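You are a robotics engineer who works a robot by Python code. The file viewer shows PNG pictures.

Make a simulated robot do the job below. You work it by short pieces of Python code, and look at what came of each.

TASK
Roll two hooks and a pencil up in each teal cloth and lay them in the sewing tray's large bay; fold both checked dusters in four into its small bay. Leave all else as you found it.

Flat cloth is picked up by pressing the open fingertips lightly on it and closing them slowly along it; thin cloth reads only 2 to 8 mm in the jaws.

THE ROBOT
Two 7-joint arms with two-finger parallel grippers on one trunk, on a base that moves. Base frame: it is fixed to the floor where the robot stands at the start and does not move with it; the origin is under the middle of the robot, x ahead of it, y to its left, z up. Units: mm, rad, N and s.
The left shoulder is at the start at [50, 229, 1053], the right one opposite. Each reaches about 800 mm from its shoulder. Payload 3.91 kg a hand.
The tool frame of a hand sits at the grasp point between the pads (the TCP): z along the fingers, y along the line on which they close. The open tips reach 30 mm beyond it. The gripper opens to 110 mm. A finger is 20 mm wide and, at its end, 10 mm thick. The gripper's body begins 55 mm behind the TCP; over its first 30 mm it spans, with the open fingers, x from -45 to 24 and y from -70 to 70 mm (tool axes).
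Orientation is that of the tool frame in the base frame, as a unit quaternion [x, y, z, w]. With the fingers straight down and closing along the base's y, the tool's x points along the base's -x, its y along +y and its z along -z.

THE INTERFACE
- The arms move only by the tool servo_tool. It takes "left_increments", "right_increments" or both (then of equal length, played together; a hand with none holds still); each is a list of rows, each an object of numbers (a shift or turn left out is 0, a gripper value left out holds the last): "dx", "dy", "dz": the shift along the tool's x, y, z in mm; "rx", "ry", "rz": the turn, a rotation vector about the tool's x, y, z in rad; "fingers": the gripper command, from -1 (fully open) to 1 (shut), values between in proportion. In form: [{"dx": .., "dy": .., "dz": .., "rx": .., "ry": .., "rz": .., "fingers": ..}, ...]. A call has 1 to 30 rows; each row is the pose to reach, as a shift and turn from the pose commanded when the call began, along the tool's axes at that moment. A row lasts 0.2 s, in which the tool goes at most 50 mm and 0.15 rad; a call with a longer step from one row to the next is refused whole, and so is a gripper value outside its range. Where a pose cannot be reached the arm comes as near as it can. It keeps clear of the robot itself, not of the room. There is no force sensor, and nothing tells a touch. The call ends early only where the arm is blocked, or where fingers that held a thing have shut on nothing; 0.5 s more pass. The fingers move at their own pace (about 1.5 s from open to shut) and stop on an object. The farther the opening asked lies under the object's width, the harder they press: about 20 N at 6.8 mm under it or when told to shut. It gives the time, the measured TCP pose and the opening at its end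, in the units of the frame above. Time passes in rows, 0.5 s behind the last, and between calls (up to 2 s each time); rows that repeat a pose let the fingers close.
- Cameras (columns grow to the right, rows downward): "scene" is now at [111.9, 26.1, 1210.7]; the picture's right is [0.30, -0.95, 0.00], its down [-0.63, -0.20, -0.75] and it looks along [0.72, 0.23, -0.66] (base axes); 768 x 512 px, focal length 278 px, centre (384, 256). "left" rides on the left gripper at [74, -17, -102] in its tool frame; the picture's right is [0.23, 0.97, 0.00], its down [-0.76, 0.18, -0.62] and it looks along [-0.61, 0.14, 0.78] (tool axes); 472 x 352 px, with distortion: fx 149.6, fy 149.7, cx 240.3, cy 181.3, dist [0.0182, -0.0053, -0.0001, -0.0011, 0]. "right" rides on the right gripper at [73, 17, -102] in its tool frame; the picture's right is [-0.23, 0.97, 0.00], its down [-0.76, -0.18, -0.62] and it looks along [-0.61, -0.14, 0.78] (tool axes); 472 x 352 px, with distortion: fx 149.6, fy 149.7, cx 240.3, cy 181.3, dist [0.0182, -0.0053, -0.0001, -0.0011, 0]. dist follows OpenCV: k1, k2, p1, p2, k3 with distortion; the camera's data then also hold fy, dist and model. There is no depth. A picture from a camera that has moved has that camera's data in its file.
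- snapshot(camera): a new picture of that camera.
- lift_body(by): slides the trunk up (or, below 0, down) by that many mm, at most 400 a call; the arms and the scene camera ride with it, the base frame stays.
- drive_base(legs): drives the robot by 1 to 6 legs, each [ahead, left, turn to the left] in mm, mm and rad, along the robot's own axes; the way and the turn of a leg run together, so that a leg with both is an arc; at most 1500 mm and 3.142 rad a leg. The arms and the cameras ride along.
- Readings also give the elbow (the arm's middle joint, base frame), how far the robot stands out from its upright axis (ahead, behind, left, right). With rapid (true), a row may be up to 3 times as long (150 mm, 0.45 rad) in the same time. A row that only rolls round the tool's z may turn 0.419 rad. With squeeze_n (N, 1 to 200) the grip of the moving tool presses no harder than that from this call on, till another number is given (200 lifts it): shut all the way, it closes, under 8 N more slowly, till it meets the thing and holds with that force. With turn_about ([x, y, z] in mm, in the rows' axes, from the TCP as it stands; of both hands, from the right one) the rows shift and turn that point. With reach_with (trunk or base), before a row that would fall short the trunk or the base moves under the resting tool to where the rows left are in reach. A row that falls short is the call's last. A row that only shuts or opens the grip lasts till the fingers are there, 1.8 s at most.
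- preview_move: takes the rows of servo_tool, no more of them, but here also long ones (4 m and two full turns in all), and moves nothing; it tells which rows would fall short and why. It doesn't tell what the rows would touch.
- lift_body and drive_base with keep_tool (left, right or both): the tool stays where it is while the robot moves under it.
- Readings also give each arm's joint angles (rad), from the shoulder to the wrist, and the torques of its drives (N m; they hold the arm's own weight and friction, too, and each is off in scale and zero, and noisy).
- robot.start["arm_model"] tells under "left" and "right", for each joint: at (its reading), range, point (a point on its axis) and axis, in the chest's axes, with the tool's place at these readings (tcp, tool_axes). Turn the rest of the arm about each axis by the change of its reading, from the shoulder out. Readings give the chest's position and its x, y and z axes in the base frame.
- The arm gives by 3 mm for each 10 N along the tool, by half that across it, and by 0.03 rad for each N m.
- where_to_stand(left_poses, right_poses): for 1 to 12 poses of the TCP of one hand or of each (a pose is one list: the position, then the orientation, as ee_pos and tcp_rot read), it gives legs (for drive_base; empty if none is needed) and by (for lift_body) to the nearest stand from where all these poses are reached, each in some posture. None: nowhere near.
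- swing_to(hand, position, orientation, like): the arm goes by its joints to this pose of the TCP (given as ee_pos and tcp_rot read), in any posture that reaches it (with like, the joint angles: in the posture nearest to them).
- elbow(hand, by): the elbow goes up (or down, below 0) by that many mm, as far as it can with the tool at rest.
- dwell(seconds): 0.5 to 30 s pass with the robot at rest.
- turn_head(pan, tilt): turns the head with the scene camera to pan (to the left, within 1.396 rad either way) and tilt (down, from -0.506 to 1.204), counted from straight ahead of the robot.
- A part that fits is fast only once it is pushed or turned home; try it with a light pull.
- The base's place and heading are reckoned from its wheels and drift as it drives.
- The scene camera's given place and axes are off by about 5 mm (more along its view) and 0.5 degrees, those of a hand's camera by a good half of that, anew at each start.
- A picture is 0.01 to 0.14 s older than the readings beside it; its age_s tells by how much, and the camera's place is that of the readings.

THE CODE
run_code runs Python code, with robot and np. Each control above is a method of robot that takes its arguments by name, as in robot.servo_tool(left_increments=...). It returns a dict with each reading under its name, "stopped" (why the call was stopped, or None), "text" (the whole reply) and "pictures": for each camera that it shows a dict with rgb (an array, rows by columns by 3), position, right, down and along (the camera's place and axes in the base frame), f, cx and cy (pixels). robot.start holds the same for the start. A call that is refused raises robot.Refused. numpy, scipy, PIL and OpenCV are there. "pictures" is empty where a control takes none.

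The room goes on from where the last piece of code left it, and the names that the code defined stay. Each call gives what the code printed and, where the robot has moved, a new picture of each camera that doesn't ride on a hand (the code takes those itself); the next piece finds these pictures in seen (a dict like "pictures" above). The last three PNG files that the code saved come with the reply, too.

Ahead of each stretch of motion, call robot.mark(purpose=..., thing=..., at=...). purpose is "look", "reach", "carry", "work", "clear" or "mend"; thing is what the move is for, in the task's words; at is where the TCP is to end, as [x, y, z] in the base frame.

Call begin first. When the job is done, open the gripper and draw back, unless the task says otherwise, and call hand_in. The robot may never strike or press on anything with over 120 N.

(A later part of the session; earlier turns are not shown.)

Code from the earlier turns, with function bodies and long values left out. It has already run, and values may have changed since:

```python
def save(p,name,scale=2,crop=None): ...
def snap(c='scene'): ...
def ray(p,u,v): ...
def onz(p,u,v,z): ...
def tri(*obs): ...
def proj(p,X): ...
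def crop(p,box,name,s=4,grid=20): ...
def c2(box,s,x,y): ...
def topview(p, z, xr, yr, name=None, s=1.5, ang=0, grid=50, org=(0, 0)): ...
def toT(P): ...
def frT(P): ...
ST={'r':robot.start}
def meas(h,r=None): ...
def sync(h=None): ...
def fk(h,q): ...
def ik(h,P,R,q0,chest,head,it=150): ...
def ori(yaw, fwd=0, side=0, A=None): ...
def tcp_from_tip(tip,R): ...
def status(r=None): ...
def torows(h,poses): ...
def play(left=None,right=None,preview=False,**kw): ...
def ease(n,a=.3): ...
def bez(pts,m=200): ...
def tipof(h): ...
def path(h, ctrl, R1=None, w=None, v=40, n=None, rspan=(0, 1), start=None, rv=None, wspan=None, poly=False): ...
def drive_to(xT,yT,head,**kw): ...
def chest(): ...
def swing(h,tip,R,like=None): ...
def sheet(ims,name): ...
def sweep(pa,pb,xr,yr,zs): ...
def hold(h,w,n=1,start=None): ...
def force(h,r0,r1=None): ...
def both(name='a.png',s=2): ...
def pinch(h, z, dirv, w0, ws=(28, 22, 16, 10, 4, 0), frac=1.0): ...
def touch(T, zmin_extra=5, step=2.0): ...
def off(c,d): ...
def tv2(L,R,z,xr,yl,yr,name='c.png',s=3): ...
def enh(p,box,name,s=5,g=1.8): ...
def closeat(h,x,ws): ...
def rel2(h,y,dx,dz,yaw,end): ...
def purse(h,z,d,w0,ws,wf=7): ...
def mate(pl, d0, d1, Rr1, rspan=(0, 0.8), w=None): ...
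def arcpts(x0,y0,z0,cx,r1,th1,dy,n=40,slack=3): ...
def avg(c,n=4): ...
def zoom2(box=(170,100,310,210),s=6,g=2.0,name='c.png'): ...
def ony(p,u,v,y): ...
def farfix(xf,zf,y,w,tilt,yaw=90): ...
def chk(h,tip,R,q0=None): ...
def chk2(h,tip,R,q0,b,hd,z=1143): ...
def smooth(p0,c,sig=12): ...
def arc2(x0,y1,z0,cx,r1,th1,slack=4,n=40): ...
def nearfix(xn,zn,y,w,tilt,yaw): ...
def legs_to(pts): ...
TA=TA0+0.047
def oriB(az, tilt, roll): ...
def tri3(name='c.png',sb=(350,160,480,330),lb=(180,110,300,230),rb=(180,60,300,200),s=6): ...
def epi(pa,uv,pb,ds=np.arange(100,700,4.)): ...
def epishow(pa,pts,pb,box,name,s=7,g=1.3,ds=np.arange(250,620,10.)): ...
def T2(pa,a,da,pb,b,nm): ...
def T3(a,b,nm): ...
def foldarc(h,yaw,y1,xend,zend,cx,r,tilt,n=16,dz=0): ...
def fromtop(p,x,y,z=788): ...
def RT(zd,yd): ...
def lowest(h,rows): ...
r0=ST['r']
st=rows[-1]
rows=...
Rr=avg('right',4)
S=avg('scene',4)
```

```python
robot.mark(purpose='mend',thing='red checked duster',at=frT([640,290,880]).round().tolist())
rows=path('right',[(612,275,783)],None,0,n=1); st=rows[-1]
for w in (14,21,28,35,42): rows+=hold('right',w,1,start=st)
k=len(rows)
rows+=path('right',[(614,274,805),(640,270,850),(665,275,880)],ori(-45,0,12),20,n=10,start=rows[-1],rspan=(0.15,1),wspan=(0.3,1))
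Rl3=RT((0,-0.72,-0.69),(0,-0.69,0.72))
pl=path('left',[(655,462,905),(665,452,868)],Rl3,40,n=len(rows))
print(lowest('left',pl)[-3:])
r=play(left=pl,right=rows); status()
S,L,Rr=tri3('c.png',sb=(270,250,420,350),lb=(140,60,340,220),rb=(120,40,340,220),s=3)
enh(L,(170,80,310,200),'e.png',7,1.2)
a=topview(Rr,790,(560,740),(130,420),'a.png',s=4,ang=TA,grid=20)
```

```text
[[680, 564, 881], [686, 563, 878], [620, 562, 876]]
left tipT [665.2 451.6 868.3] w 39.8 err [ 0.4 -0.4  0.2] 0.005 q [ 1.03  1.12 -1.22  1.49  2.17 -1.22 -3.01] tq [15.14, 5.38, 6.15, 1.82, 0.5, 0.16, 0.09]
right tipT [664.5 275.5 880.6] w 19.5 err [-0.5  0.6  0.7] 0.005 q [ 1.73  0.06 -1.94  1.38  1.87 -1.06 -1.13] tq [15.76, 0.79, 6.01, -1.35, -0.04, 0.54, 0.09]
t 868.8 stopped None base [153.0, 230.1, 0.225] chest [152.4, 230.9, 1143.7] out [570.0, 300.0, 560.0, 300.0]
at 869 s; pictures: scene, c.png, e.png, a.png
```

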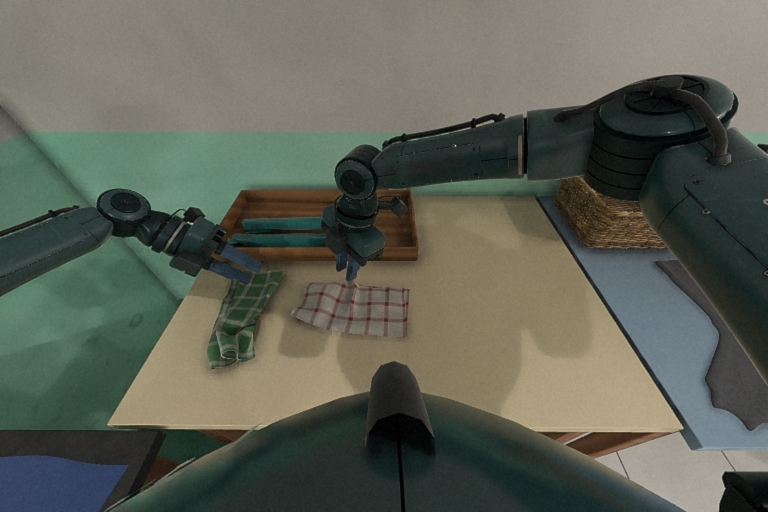

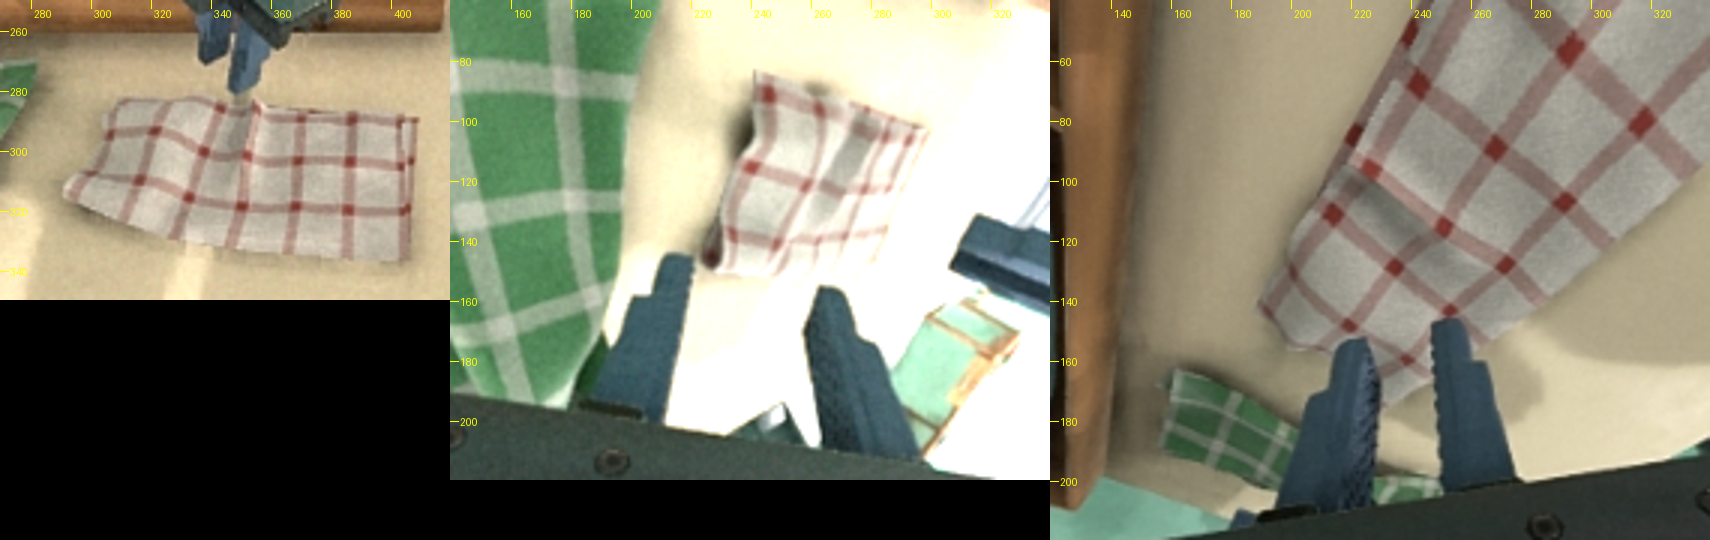

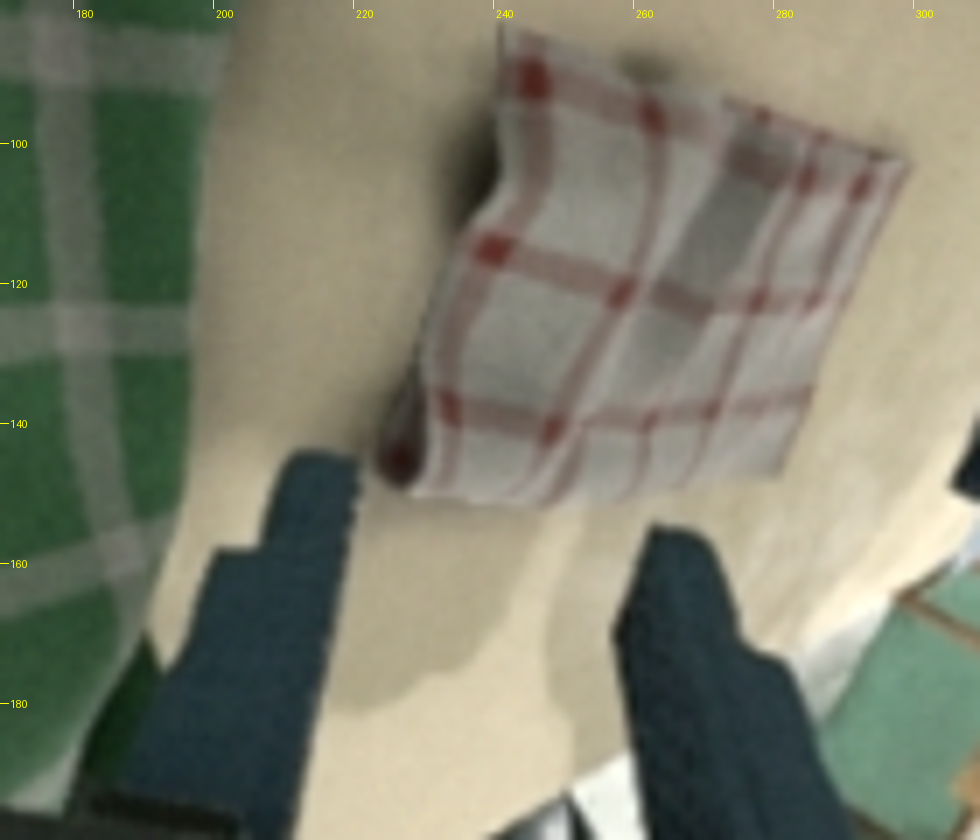

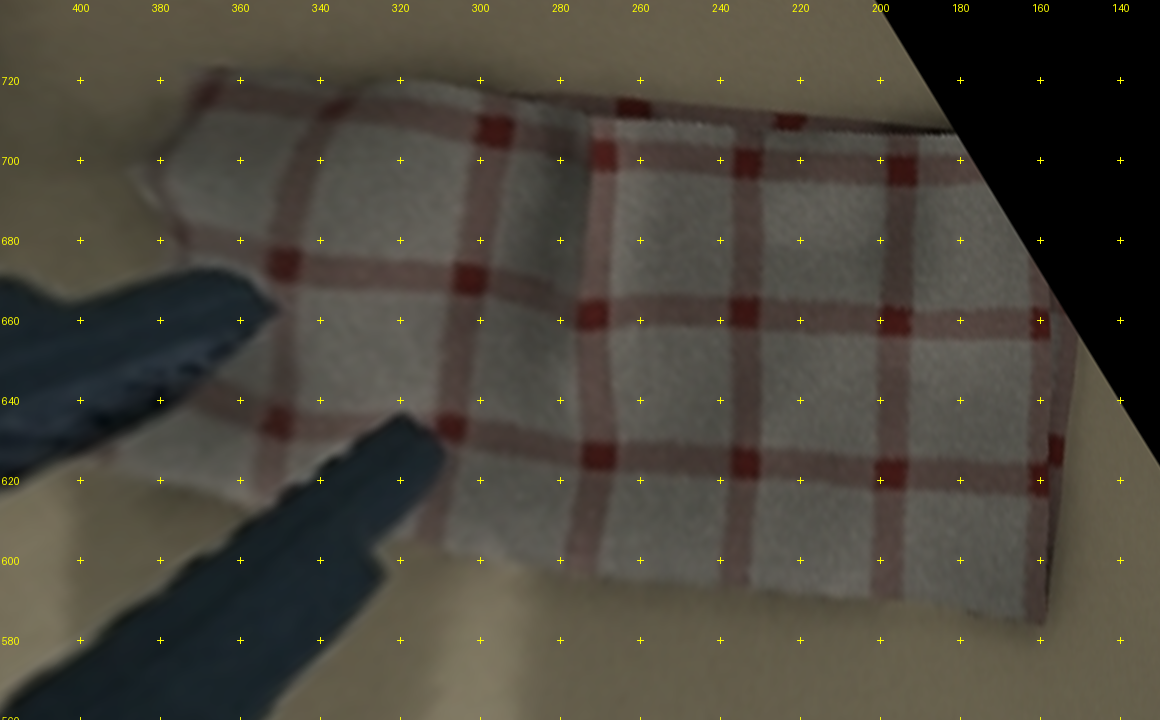

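```python
S=avg('scene',6); L=avg('left',6); Rr=avg('right',6)
enh(S,(285,275,345,335),'a.png',16,1.3); enh(L,(210,75,280,160),'b.png',12,1.6); enh(Rr,(180,100,260,185),'e.png',12,1.6)
```

```text
at 869 s; pictures: a.png, b.png, e.png
```

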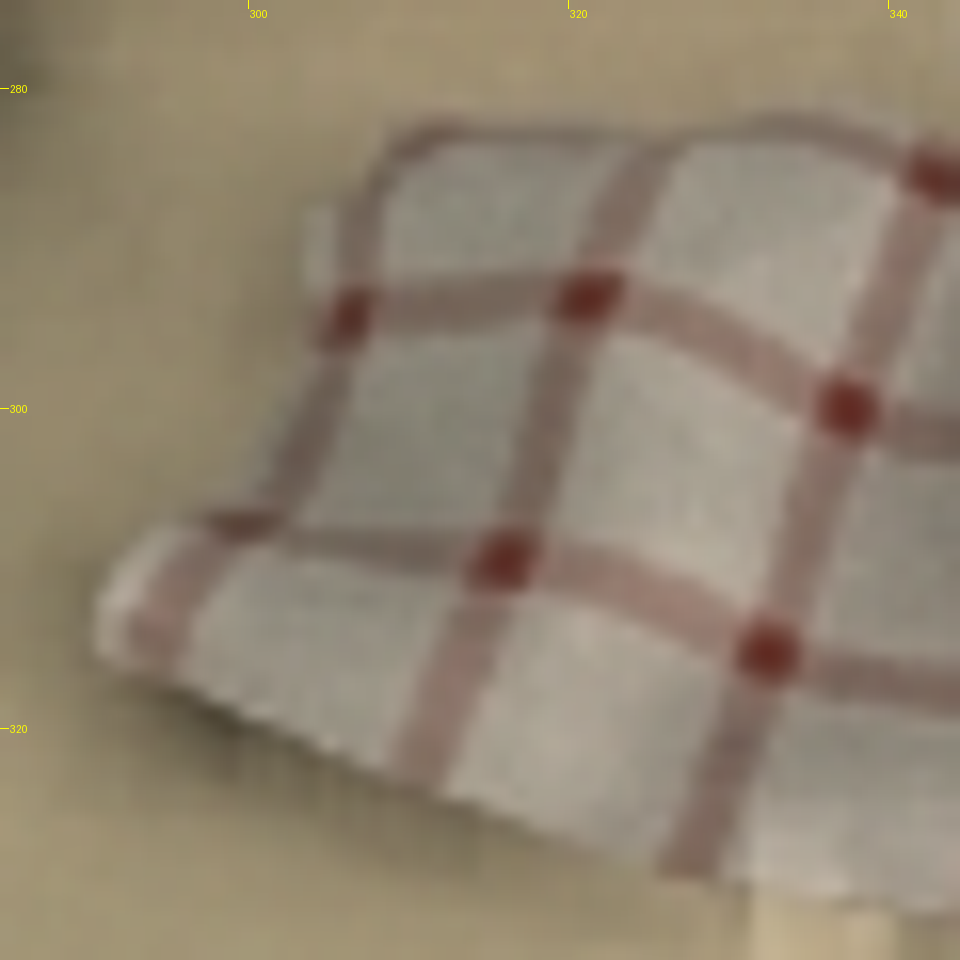

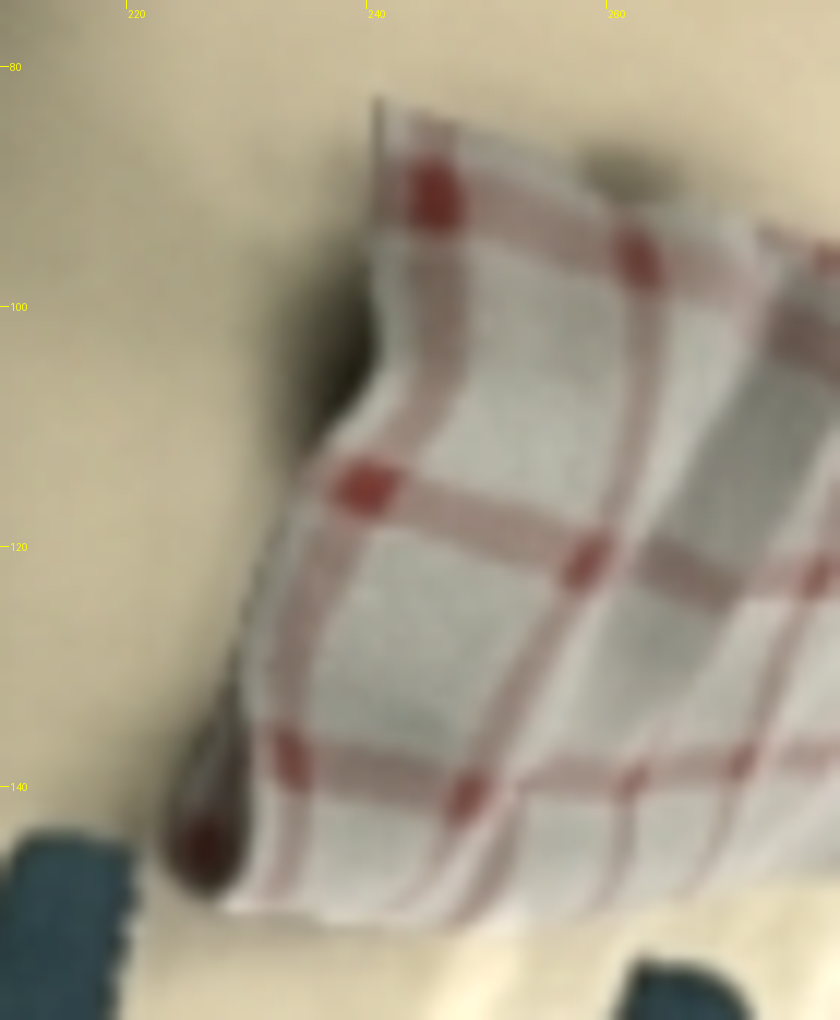

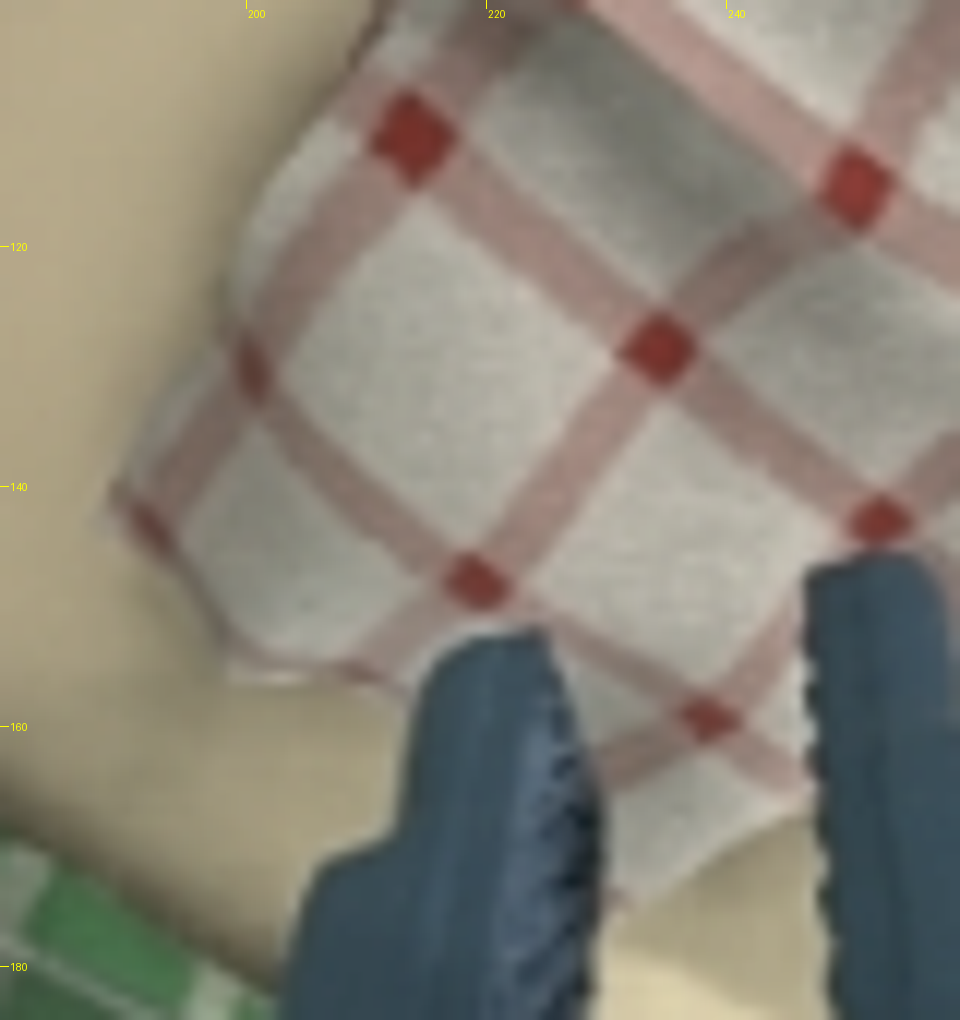

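```python
P={'m1':((246,91),(311,283),(192,144)),'m2':((240,115.3),(306,294.2),(211,155)),'m3':((233.7,138),(299.7,307.3),None),'n1':((262.5,96.5),(325.5,283.5),(200.5,130.5)),'n2':((258.3,121.7),(321.3,293),(219.2,148)),'n3':((248.5,141),(316,309.5),(238.5,159.5)),'apex':((241,106),(303.5,289),(199,156)),'cornerA':((241,82.5),None,(188,143)),'fold':((227,150),(290.5,315),None),'k2':((268,125),(337.3,300),(234.3,128.5))}
for k,(l,s,rr) in P.items():
    out=[k]
    if s: X,e=tri((S,s[0]-1.8,s[1]+3.5),(L,*l)); out+=['SL',toT(X).round().tolist(),round(e[0],1)]
    if rr: X,e=tri((Rr,*rr),(L,*l)); out+=['RL',toT(X).round().tolist(),round(e[0],1)]
    if s and rr: X,e=tri((S,s[0]-2.8,s[1]+1.1),(Rr,*rr)); out+=['SR',toT(X).round().tolist(),round(e[0],1)]
    print(*out)
print(robot.start['arm_model']['left'])
```

```text
m1 SL [707.0, 367.0, 786.0] 0.2 RL [712.0, 371.0, 789.0] 4.2 SR [716.0, 372.0, 786.0] 1.1
m2 SL [675.0, 371.0, 788.0] 0.1 RL [677.0, 373.0, 789.0] 2.4 SR [680.0, 374.0, 788.0] 0.9
m3 SL [639.0, 377.0, 790.0] 0.2
n1 SL [703.0, 332.0, 791.0] 0.6 RL [708.0, 334.0, 794.0] 4.4 SR [712.0, 337.0, 788.0] 0.7
n2 SL [668.0, 335.0, 801.0] 1.1 RL [672.0, 340.0, 803.0] 3.8 SR [675.0, 338.0, 802.0] 1.0
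n3 SL [630.0, 340.0, 795.0] 0.5 RL [634.0, 345.0, 798.0] 2.4 SR [636.0, 344.0, 797.0] 1.1
apex SL [688.0, 378.0, 791.0] 1.3 RL [694.0, 383.0, 796.0] 3.5 SR [696.0, 385.0, 790.0] 2.1
cornerA RL [720.0, 378.0, 783.0] 3.6
fold SL [620.0, 391.0, 792.0] 0.7
k2 SL [655.0, 297.0, 797.0] 2.2 RL [665.0, 299.0, 799.0] 6.9 SR [669.0, 305.0, 784.0] 0.9
{'at': [0.26564, 1.97868, -0.06475, 1.8202, 2.00992, -1.68162, 0.20438], 'range': [[-1.15192, 2.96706], [-0.40143, 2.56563], [-2.56563, 2.56563], [0.03491, 2.51327], [-2.86234, 2.86234], [-2.00713, 2.00713], [-3.00197, 3.00197]], 'point': [[50.0, 164.6, 0.0], [50.0, 229.0, 0.0], [40.3, 314.4, 35.6], [37.3, 514.1, 122.7], [133.6, 512.6, 141.1], [332.3, 471.5, 162.3], [331.9, 471.5, 107.3]], 'axis': [[0.0, -1.0, 0.0], [0.9649, 0.0, 0.2626], [0.1041, -0.918, -0.3827], [0.1781, 0.3958, -0.9009], [-0.9739, 0.2017, -0.1039], [-0.203, -0.9792, 0.0017], [0.007, 0.0002, 1.0]], 'slides': [False, False, False, False, False, False, False], 'tcp': [330.9, 471.5, -27.7], 'tool_axes': [[-1.0, 0.0, 0.007], [0.0, 1.0, -0.0002], [-0.007, -0.0002, -1.0]]}
at 869 s; pictures: none, as the robot has not moved
```

```python
robot.mark(purpose='reach',thing='red checked duster',at=frT([650,172,830]).round().tolist())
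pr=path('right',[(657,215,860),(651,170,800)],ori(-3,0,0),30)
r=play(right=pr); status()
Rr=avg('right',6)
a=topview(Rr,788,(580,720),(120,240),'a.png',s=7,ang=TA,grid=10)
enh(Rr,(180,90,300,200),'e.png',8,1.5)
```

```text
left tipT [665.3 451.7 868.4] w 39.8 err [ 0.4 -0.3  0.3] 0.005 q [ 1.03  1.12 -1.22  1.5   2.17 -1.22 -3.01] tq [14.37, 4.72, 6.26, 2.01, 0.54, 0.17, 0.03]
right tipT [651.  169.8 800.2] w 29.5 err [-0.1 -0.3  0.2] 0.006 q [ 1.66  0.2  -2.09  1.54  1.68 -1.08 -1.8 ] tq [14.37, -0.77, 5.52, -0.76, -0.07, 0.35, 0.13]
t 870.8 stopped None base [153.0, 230.1, 0.225] chest [152.2, 231.1, 1142.2] out [570.0, 300.0, 560.0, 340.0]
at 871 s; pictures: scene, a.png, e.png
```

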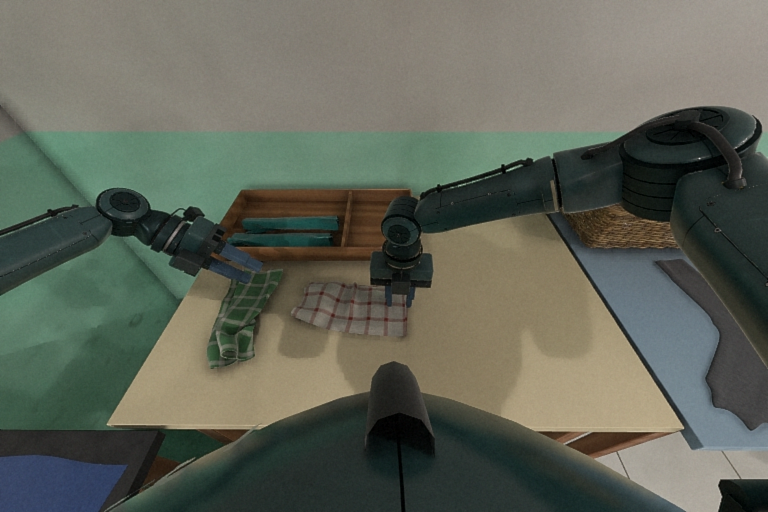

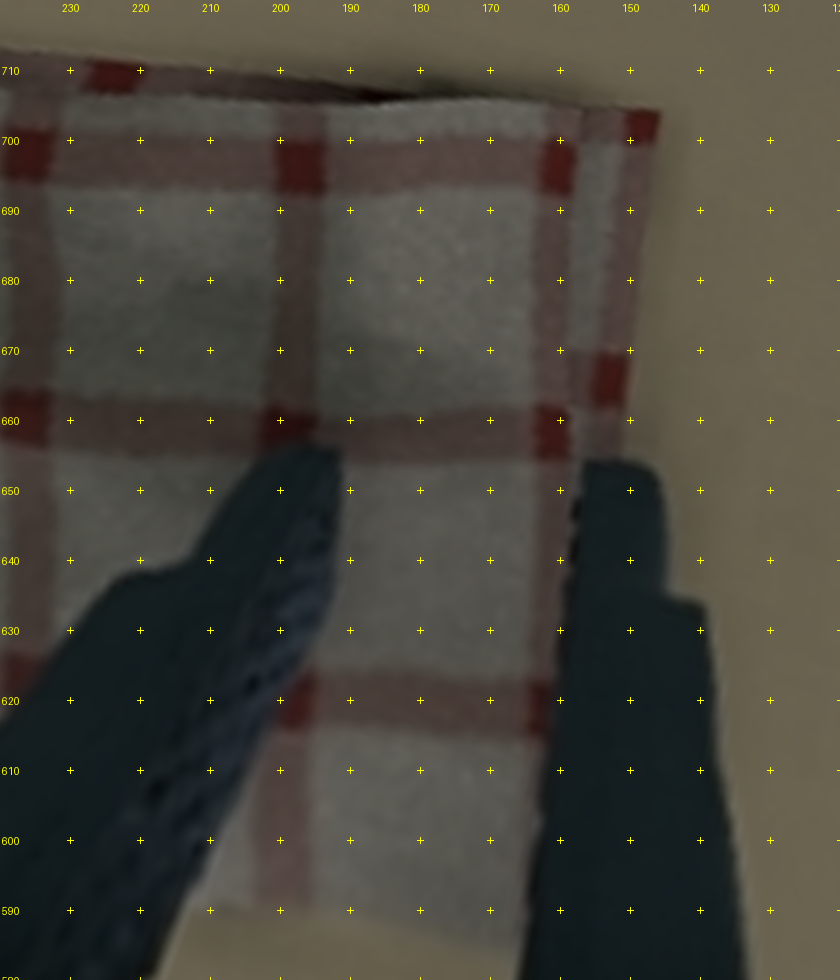

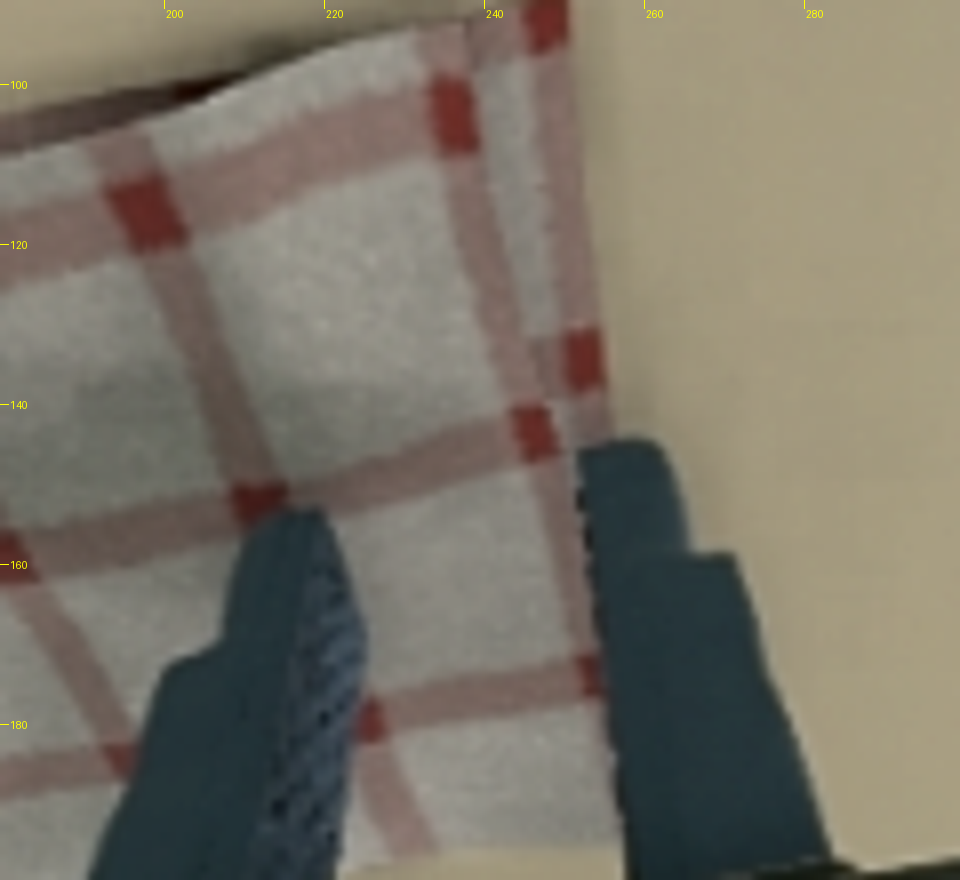

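```python
status()
robot.mark(purpose='work',thing='red checked duster',at=frT([653,186,811]).round().tolist())
r0=ST['r']
Rp=ori(-4,0,1)
rows=path('right',[(652,171.3,780.8)],Rp,30,n=4)
r=play(right=rows); status(); print(force('right',r0))
Rr=avg('right',4); enh(Rr,(180,90,300,200),'a.png',8,1.5)
```

```text
left tipT [665.3 451.7 868.4] w 39.8 err [ 0.4 -0.3  0.3] 0.005 q [ 1.03  1.12 -1.22  1.5   2.17 -1.22 -3.01] tq [14.37, 4.72, 6.26, 2.01, 0.54, 0.17, 0.03]
right tipT [651.  169.8 800.2] w 29.5 err [-0.1 -0.3  0.2] 0.006 q [ 1.66  0.2  -2.09  1.54  1.68 -1.08 -1.8 ] tq [14.37, -0.77, 5.52, -0.76, -0.07, 0.35, 0.13]
t 870.8 stopped None base [153.0, 230.1, 0.225] chest [152.2, 231.1, 1142.2] out [570.0, 300.0, 560.0, 340.0]
left tipT [664.8 451.7 868.8] w 39.8 err [-0.1 -0.3  0.7] 0.003 q [ 1.03  1.12 -1.22  1.5   2.17 -1.22 -3.01] tq [13.8, 4.15, 6.21, 1.79, 0.55, 0.16, 0.04]
right tipT [652.1 171.2 784.3] w 29.8 err [0.  0.  3.5] 0.007 q [ 1.62  0.2  -2.09  1.51  1.66 -1.05 -1.79] tq [10.78, -1.34, 3.72, -0.74, -0.35, 0.61, 0.1]
t 871.9 stopped None base [152.9, 230.1, 0.225] chest [151.4, 231.1, 1142.2] out [570.0, 300.0, 560.0, 340.0]
[ 1.5  1.2 -9. ]
at 872 s; pictures: scene, a.png
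```

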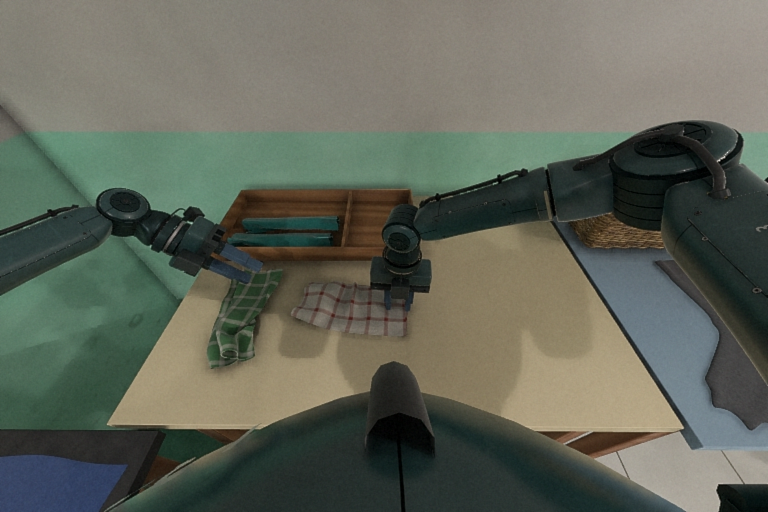

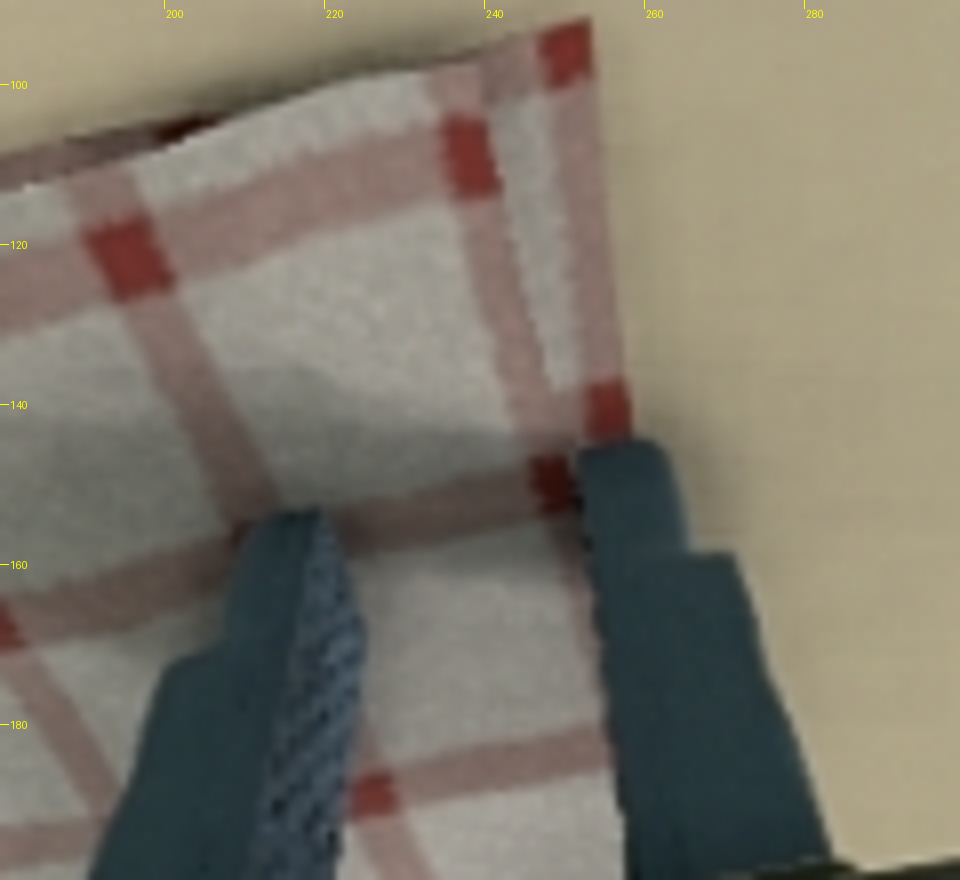

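```python
d=np.array([np.sin(np.radians(4)),np.cos(np.radians(4)),0])
def edge_rows(h,c,d,w0,ws,R):
    return [(tcp_from_tip(np.array(c)+d*(w0-w)/2,R),R,w) for w in ws]
t=path('right',[(652,171.3,780.8)],Rp,30,n=1)[-1]; print(t[0], tcp_from_tip(np.array((652,171.3,780.8)),Rp))
rows=edge_rows('right',(652,171.3,780.8),d,30,(26,22,18),Rp)
assert np.linalg.norm(rows[0][0]-t[0])<4
r=play(right=rows); status(); print(force('right',r0))
Rr=avg('right',4); enh(Rr,(180,80,300,200),'a.png',8,1.5)
```

```text
[598.5835502  309.78431484 810.79543085] [652.11497418 170.7892077  810.79543085]
Traceback (most recent call last):
  File "code336", line 6, in <module>
    assert np.linalg.norm(rows[0][0]-t[0])<4
           ^^^^^^^^^^^^^^^^^^^^^^^^^^^^^^^^^
AssertionError
at 872 s; pictures: none, as the robot has not moved
```

```python
def edge_rows(c,d,w0,ws,R):
    return [(tcp_from_tip(frT(np.array(c)+d*(w0-w)/2),R),R,w) for w in ws]
rows=edge_rows((652,171.3,780.8),d,30,(26,22,18),Rp)
assert np.linalg.norm(rows[0][0]-t[0])<4
r=play(right=rows); status(); print(force('right',r0))
Rr=avg('right',4); enh(Rr,(180,80,300,200),'a.png',8,1.5)
```

```text
left tipT [664.9 451.4 868.5] w 39.8 err [ 0.  -0.5  0.4] 0.005 q [ 1.03  1.12 -1.22  1.5   2.17 -1.22 -3.01] tq [15.03, 4.83, 6.05, 1.56, 0.52, 0.15, 0.06]
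right tipT [653.2 176.9 784.2] w 18.2 err [ 0.6 -0.5  3.4] 0.005 q [ 1.61  0.18 -2.08  1.5   1.66 -1.05 -1.79] tq [11.64, -0.75, 4.37, -0.07, -0.08, 0.73, 0.04]
t 872.9 stopped None base [153.0, 230.1, 0.225] chest [151.8, 231.0, 1142.0] out [570.0, 300.0, 560.0, 340.0]
[ 0.4  1.7 -6.7]
at 873 s; pictures: scene, a.png
```

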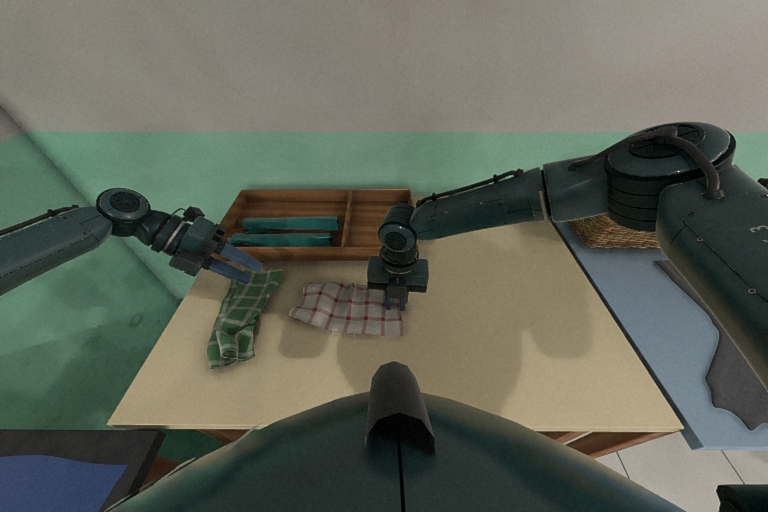

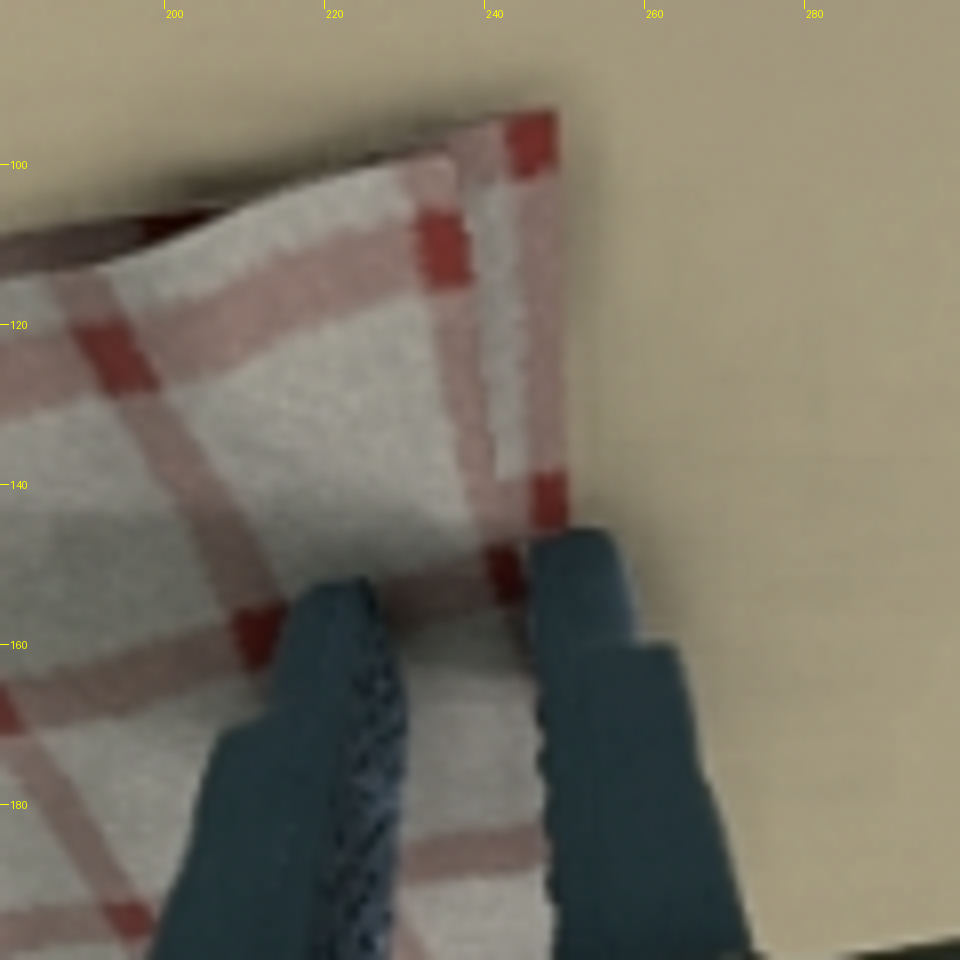

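```python
Rp0=ori(-4,0,-0.3)
c=np.array((652,171.3,780.3))+d*6
rows=edge_rows(c,d,18,(18,13,8,3,0),Rp0)
r=play(right=rows); status(); print(force('right',r0))
Rr=avg('right',4); enh(Rr,(180,80,300,200),'a.png',8,1.5)
S=avg('scene',4); enh(S,(340,260,430,350),'e.png',10,1.3)
```

```text
left tipT [664.9 451.5 868.6] w 39.8 err [ 0.  -0.5  0.5] 0.005 q [ 1.03  1.12 -1.22  1.5   2.17 -1.22 -3.01] tq [14.9, 4.77, 6.28, 1.76, 0.49, 0.19, 0.06]
right tipT [653.9 185.9 784.2] w 10.5 err [ 0.8 -0.4  3.9] 0.004 q [ 1.61  0.14 -2.08  1.46  1.67 -1.09 -1.78] tq [11.09, -0.62, 3.93, -0.24, -0.07, 0.72, 0.1]
t 874.3 stopped None base [153.0, 230.1, 0.225] chest [151.7, 231.0, 1142.0] out [570.0, 300.0, 560.0, 320.0]
[ 0.5  1.4 -8.1]
at 874 s; pictures: scene, a.png, e.png
```

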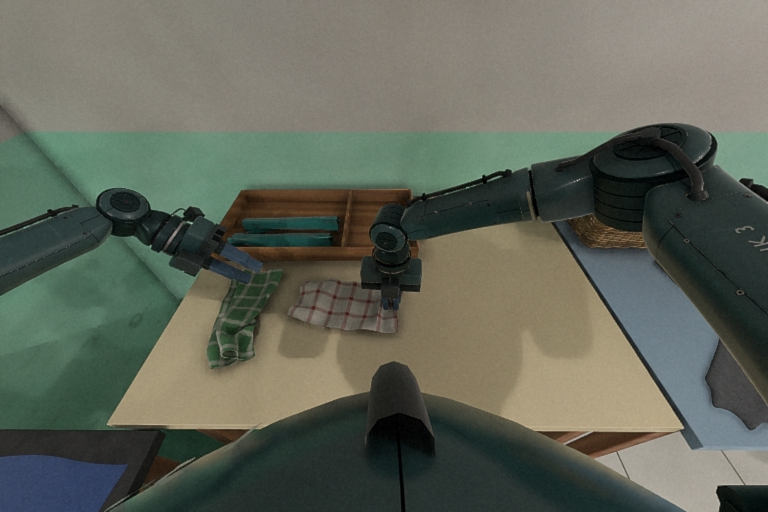

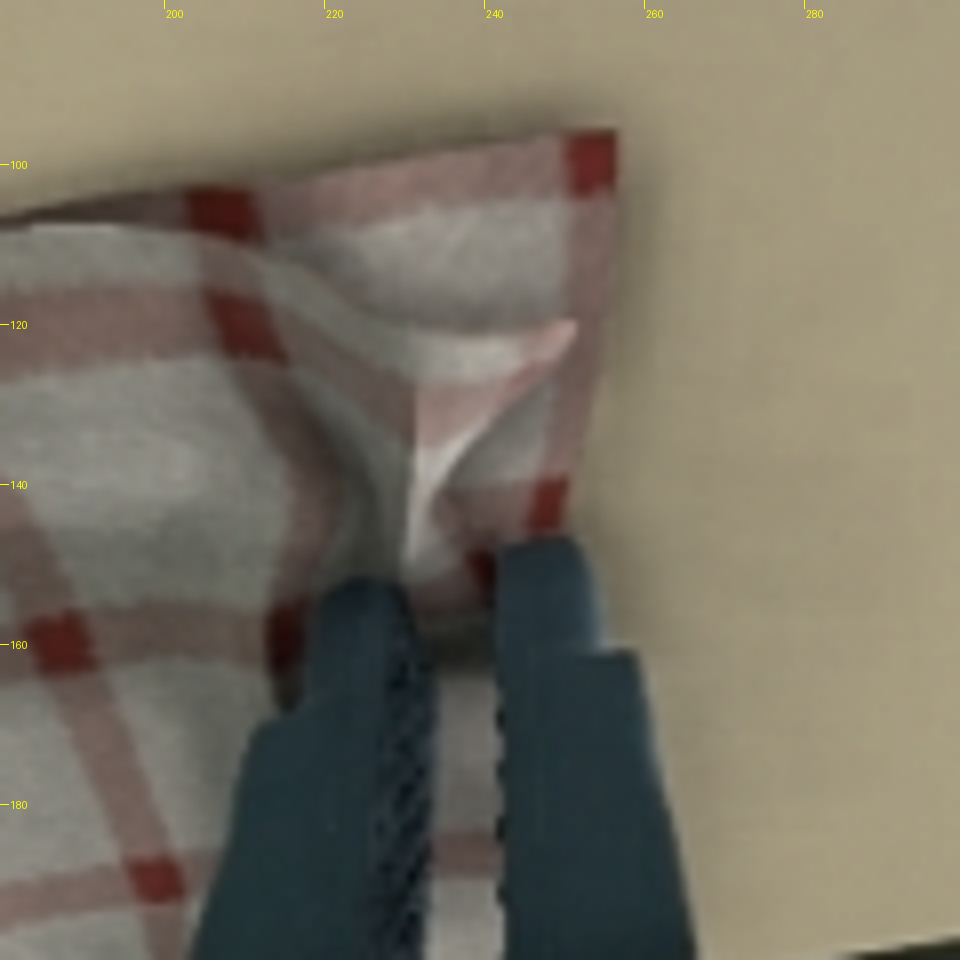

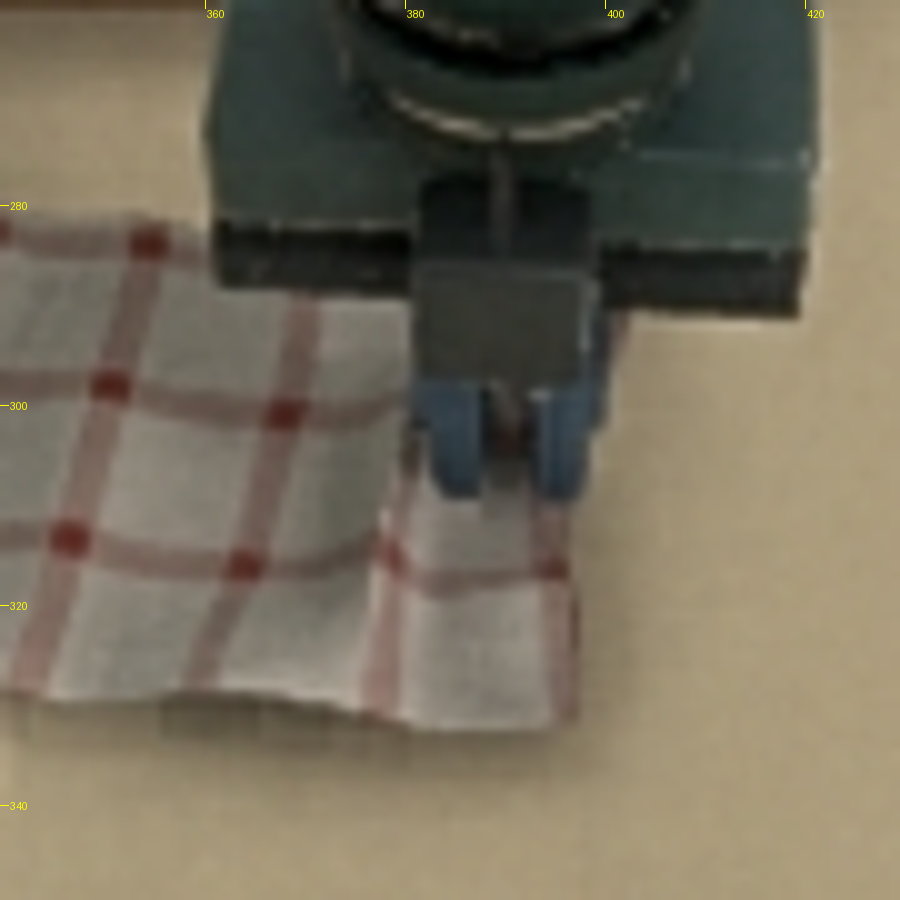

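```python
robot.mark(purpose='work',thing='red checked duster',at=frT([654,192,855]).round().tolist())
rows=path('right',[(653.5,187,800),(654,192,825)],None,0,n=4)
r=play(right=rows); status()
Rr=avg('right',4); enh(Rr,(160,70,300,200),'a.png',7,1.5)
S=avg('scene',4); enh(S,(330,250,430,350),'e.png',9,1.3)
L=avg('left',4); enh(L,(215,70,335,170),'b.png',8,1.2)
```

```text
left tipT [665.3 451.5 868.4] w 39.8 err [ 0.5 -0.4  0.3] 0.005 q [ 1.03  1.12 -1.22  1.49  2.17 -1.22 -3.01] tq [14.82, 4.76, 6.11, 1.8, 0.51, 0.19, 0.05]
right tipT [653.7 191.4 825.5] w 2.0 err [-0.2 -0.6  0.5] 0.004 q [ 1.68  0.15 -2.04  1.49  1.73 -1.14 -1.78] tq [14.92, 0.37, 5.7, -0.98, -0.12, 0.29, 0.11]
t 875.6 stopped None base [153.0, 230.1, 0.225] chest [152.6, 231.2, 1144.0] out [570.0, 300.0, 560.0, 330.0]
at 876 s; pictures: scene, a.png, e.png, b.png
```

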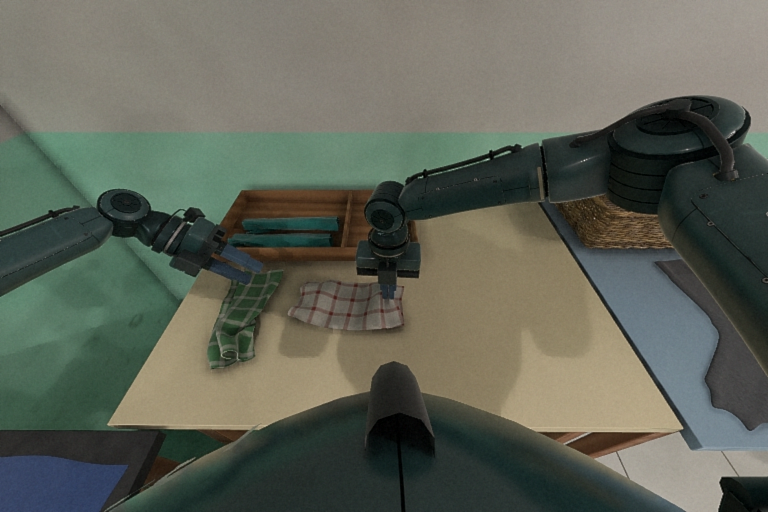

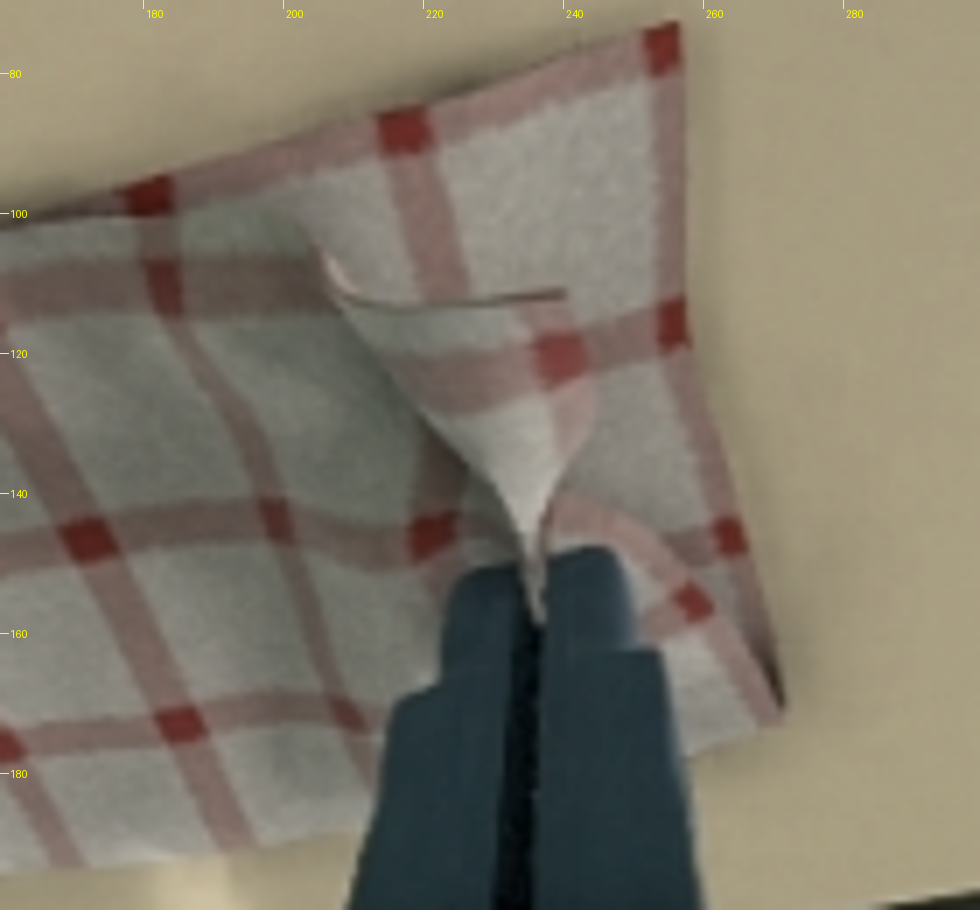

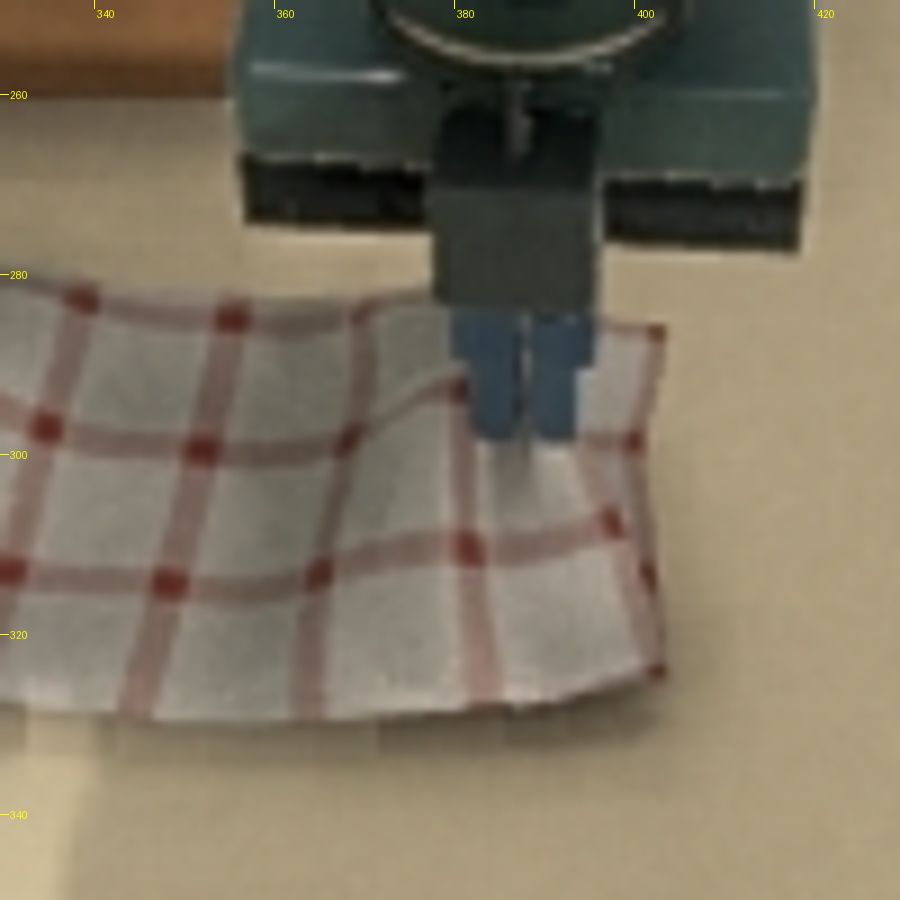

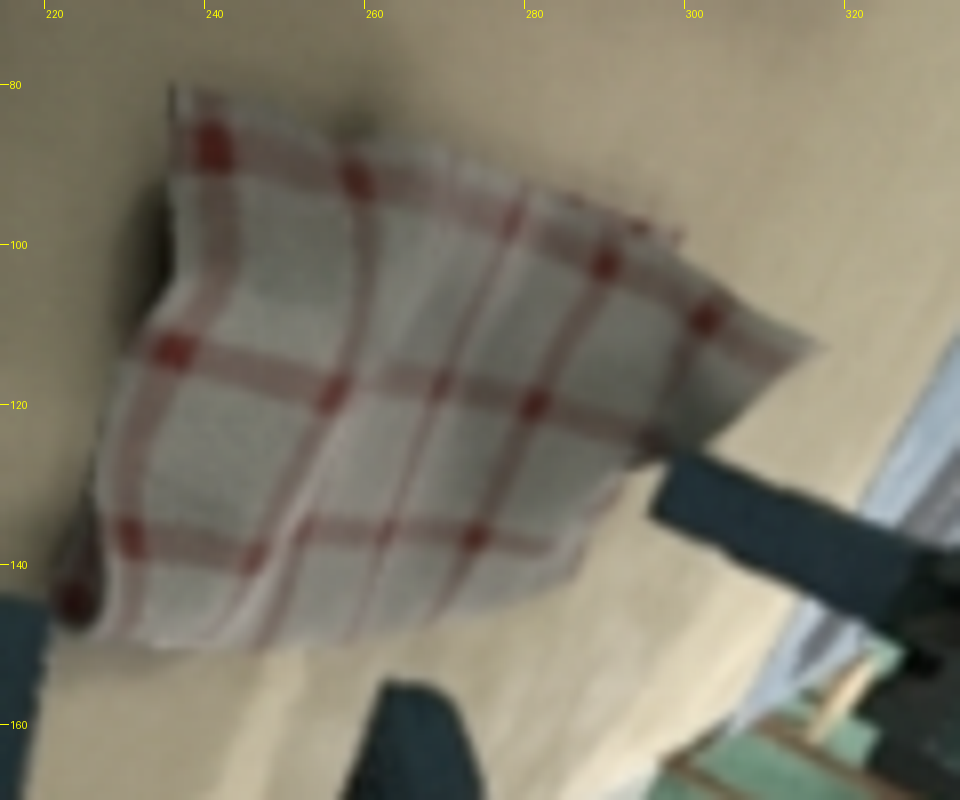

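```python
robot.mark(purpose='mend',thing='red checked duster',at=frT([650,165,830]).round().tolist())
rows=path('right',[(654,187,800),(653,186,785)],None,0,n=4)
rows+=edge_rows((653,186,785),-d,0,(14,22,30,36),Rp0)
rows+=path('right',[(651,166,800),(645,170,850)],None,36,n=3,start=rows[-1])
r=play(right=rows); status()
Rr=avg('right',4); a=topview(Rr,789,(560,740),(130,420),'a.png',s=4,ang=TA,grid=20)
S=avg('scene',5); b=topview(S,790,(470,800),(380,680),'b.png',s=3,ang=TA,grid=20)
L=avg('left',5); c=topview(L,790,(470,800),(380,680),'c.png',s=3,ang=TA,grid=20)
```

```text
left tipT [665.2 451.6 868.1] w 39.8 err [ 0.4 -0.4  0. ] 0.005 q [ 1.03  1.12 -1.22  1.49  2.17 -1.22 -3.01] tq [15.13, 5.04, 6.34, 2.56, 0.44, 0.09, 0.16]
right tipT [644.3 170.3 850.5] w 36.5 err [-0.8  0.2  0.5] 0.003 q [ 1.76  0.23 -2.04  1.61  1.75 -1.15 -1.76] tq [14.88, -0.31, 5.66, -1.82, -0.01, 0.24, -0.02]
t 878.2 stopped None base [153.0, 230.2, 0.225] chest [152.2, 231.1, 1143.5] out [570.0, 300.0, 560.0, 350.0]
at 878 s; pictures: scene, a.png, b.png, c.png
```

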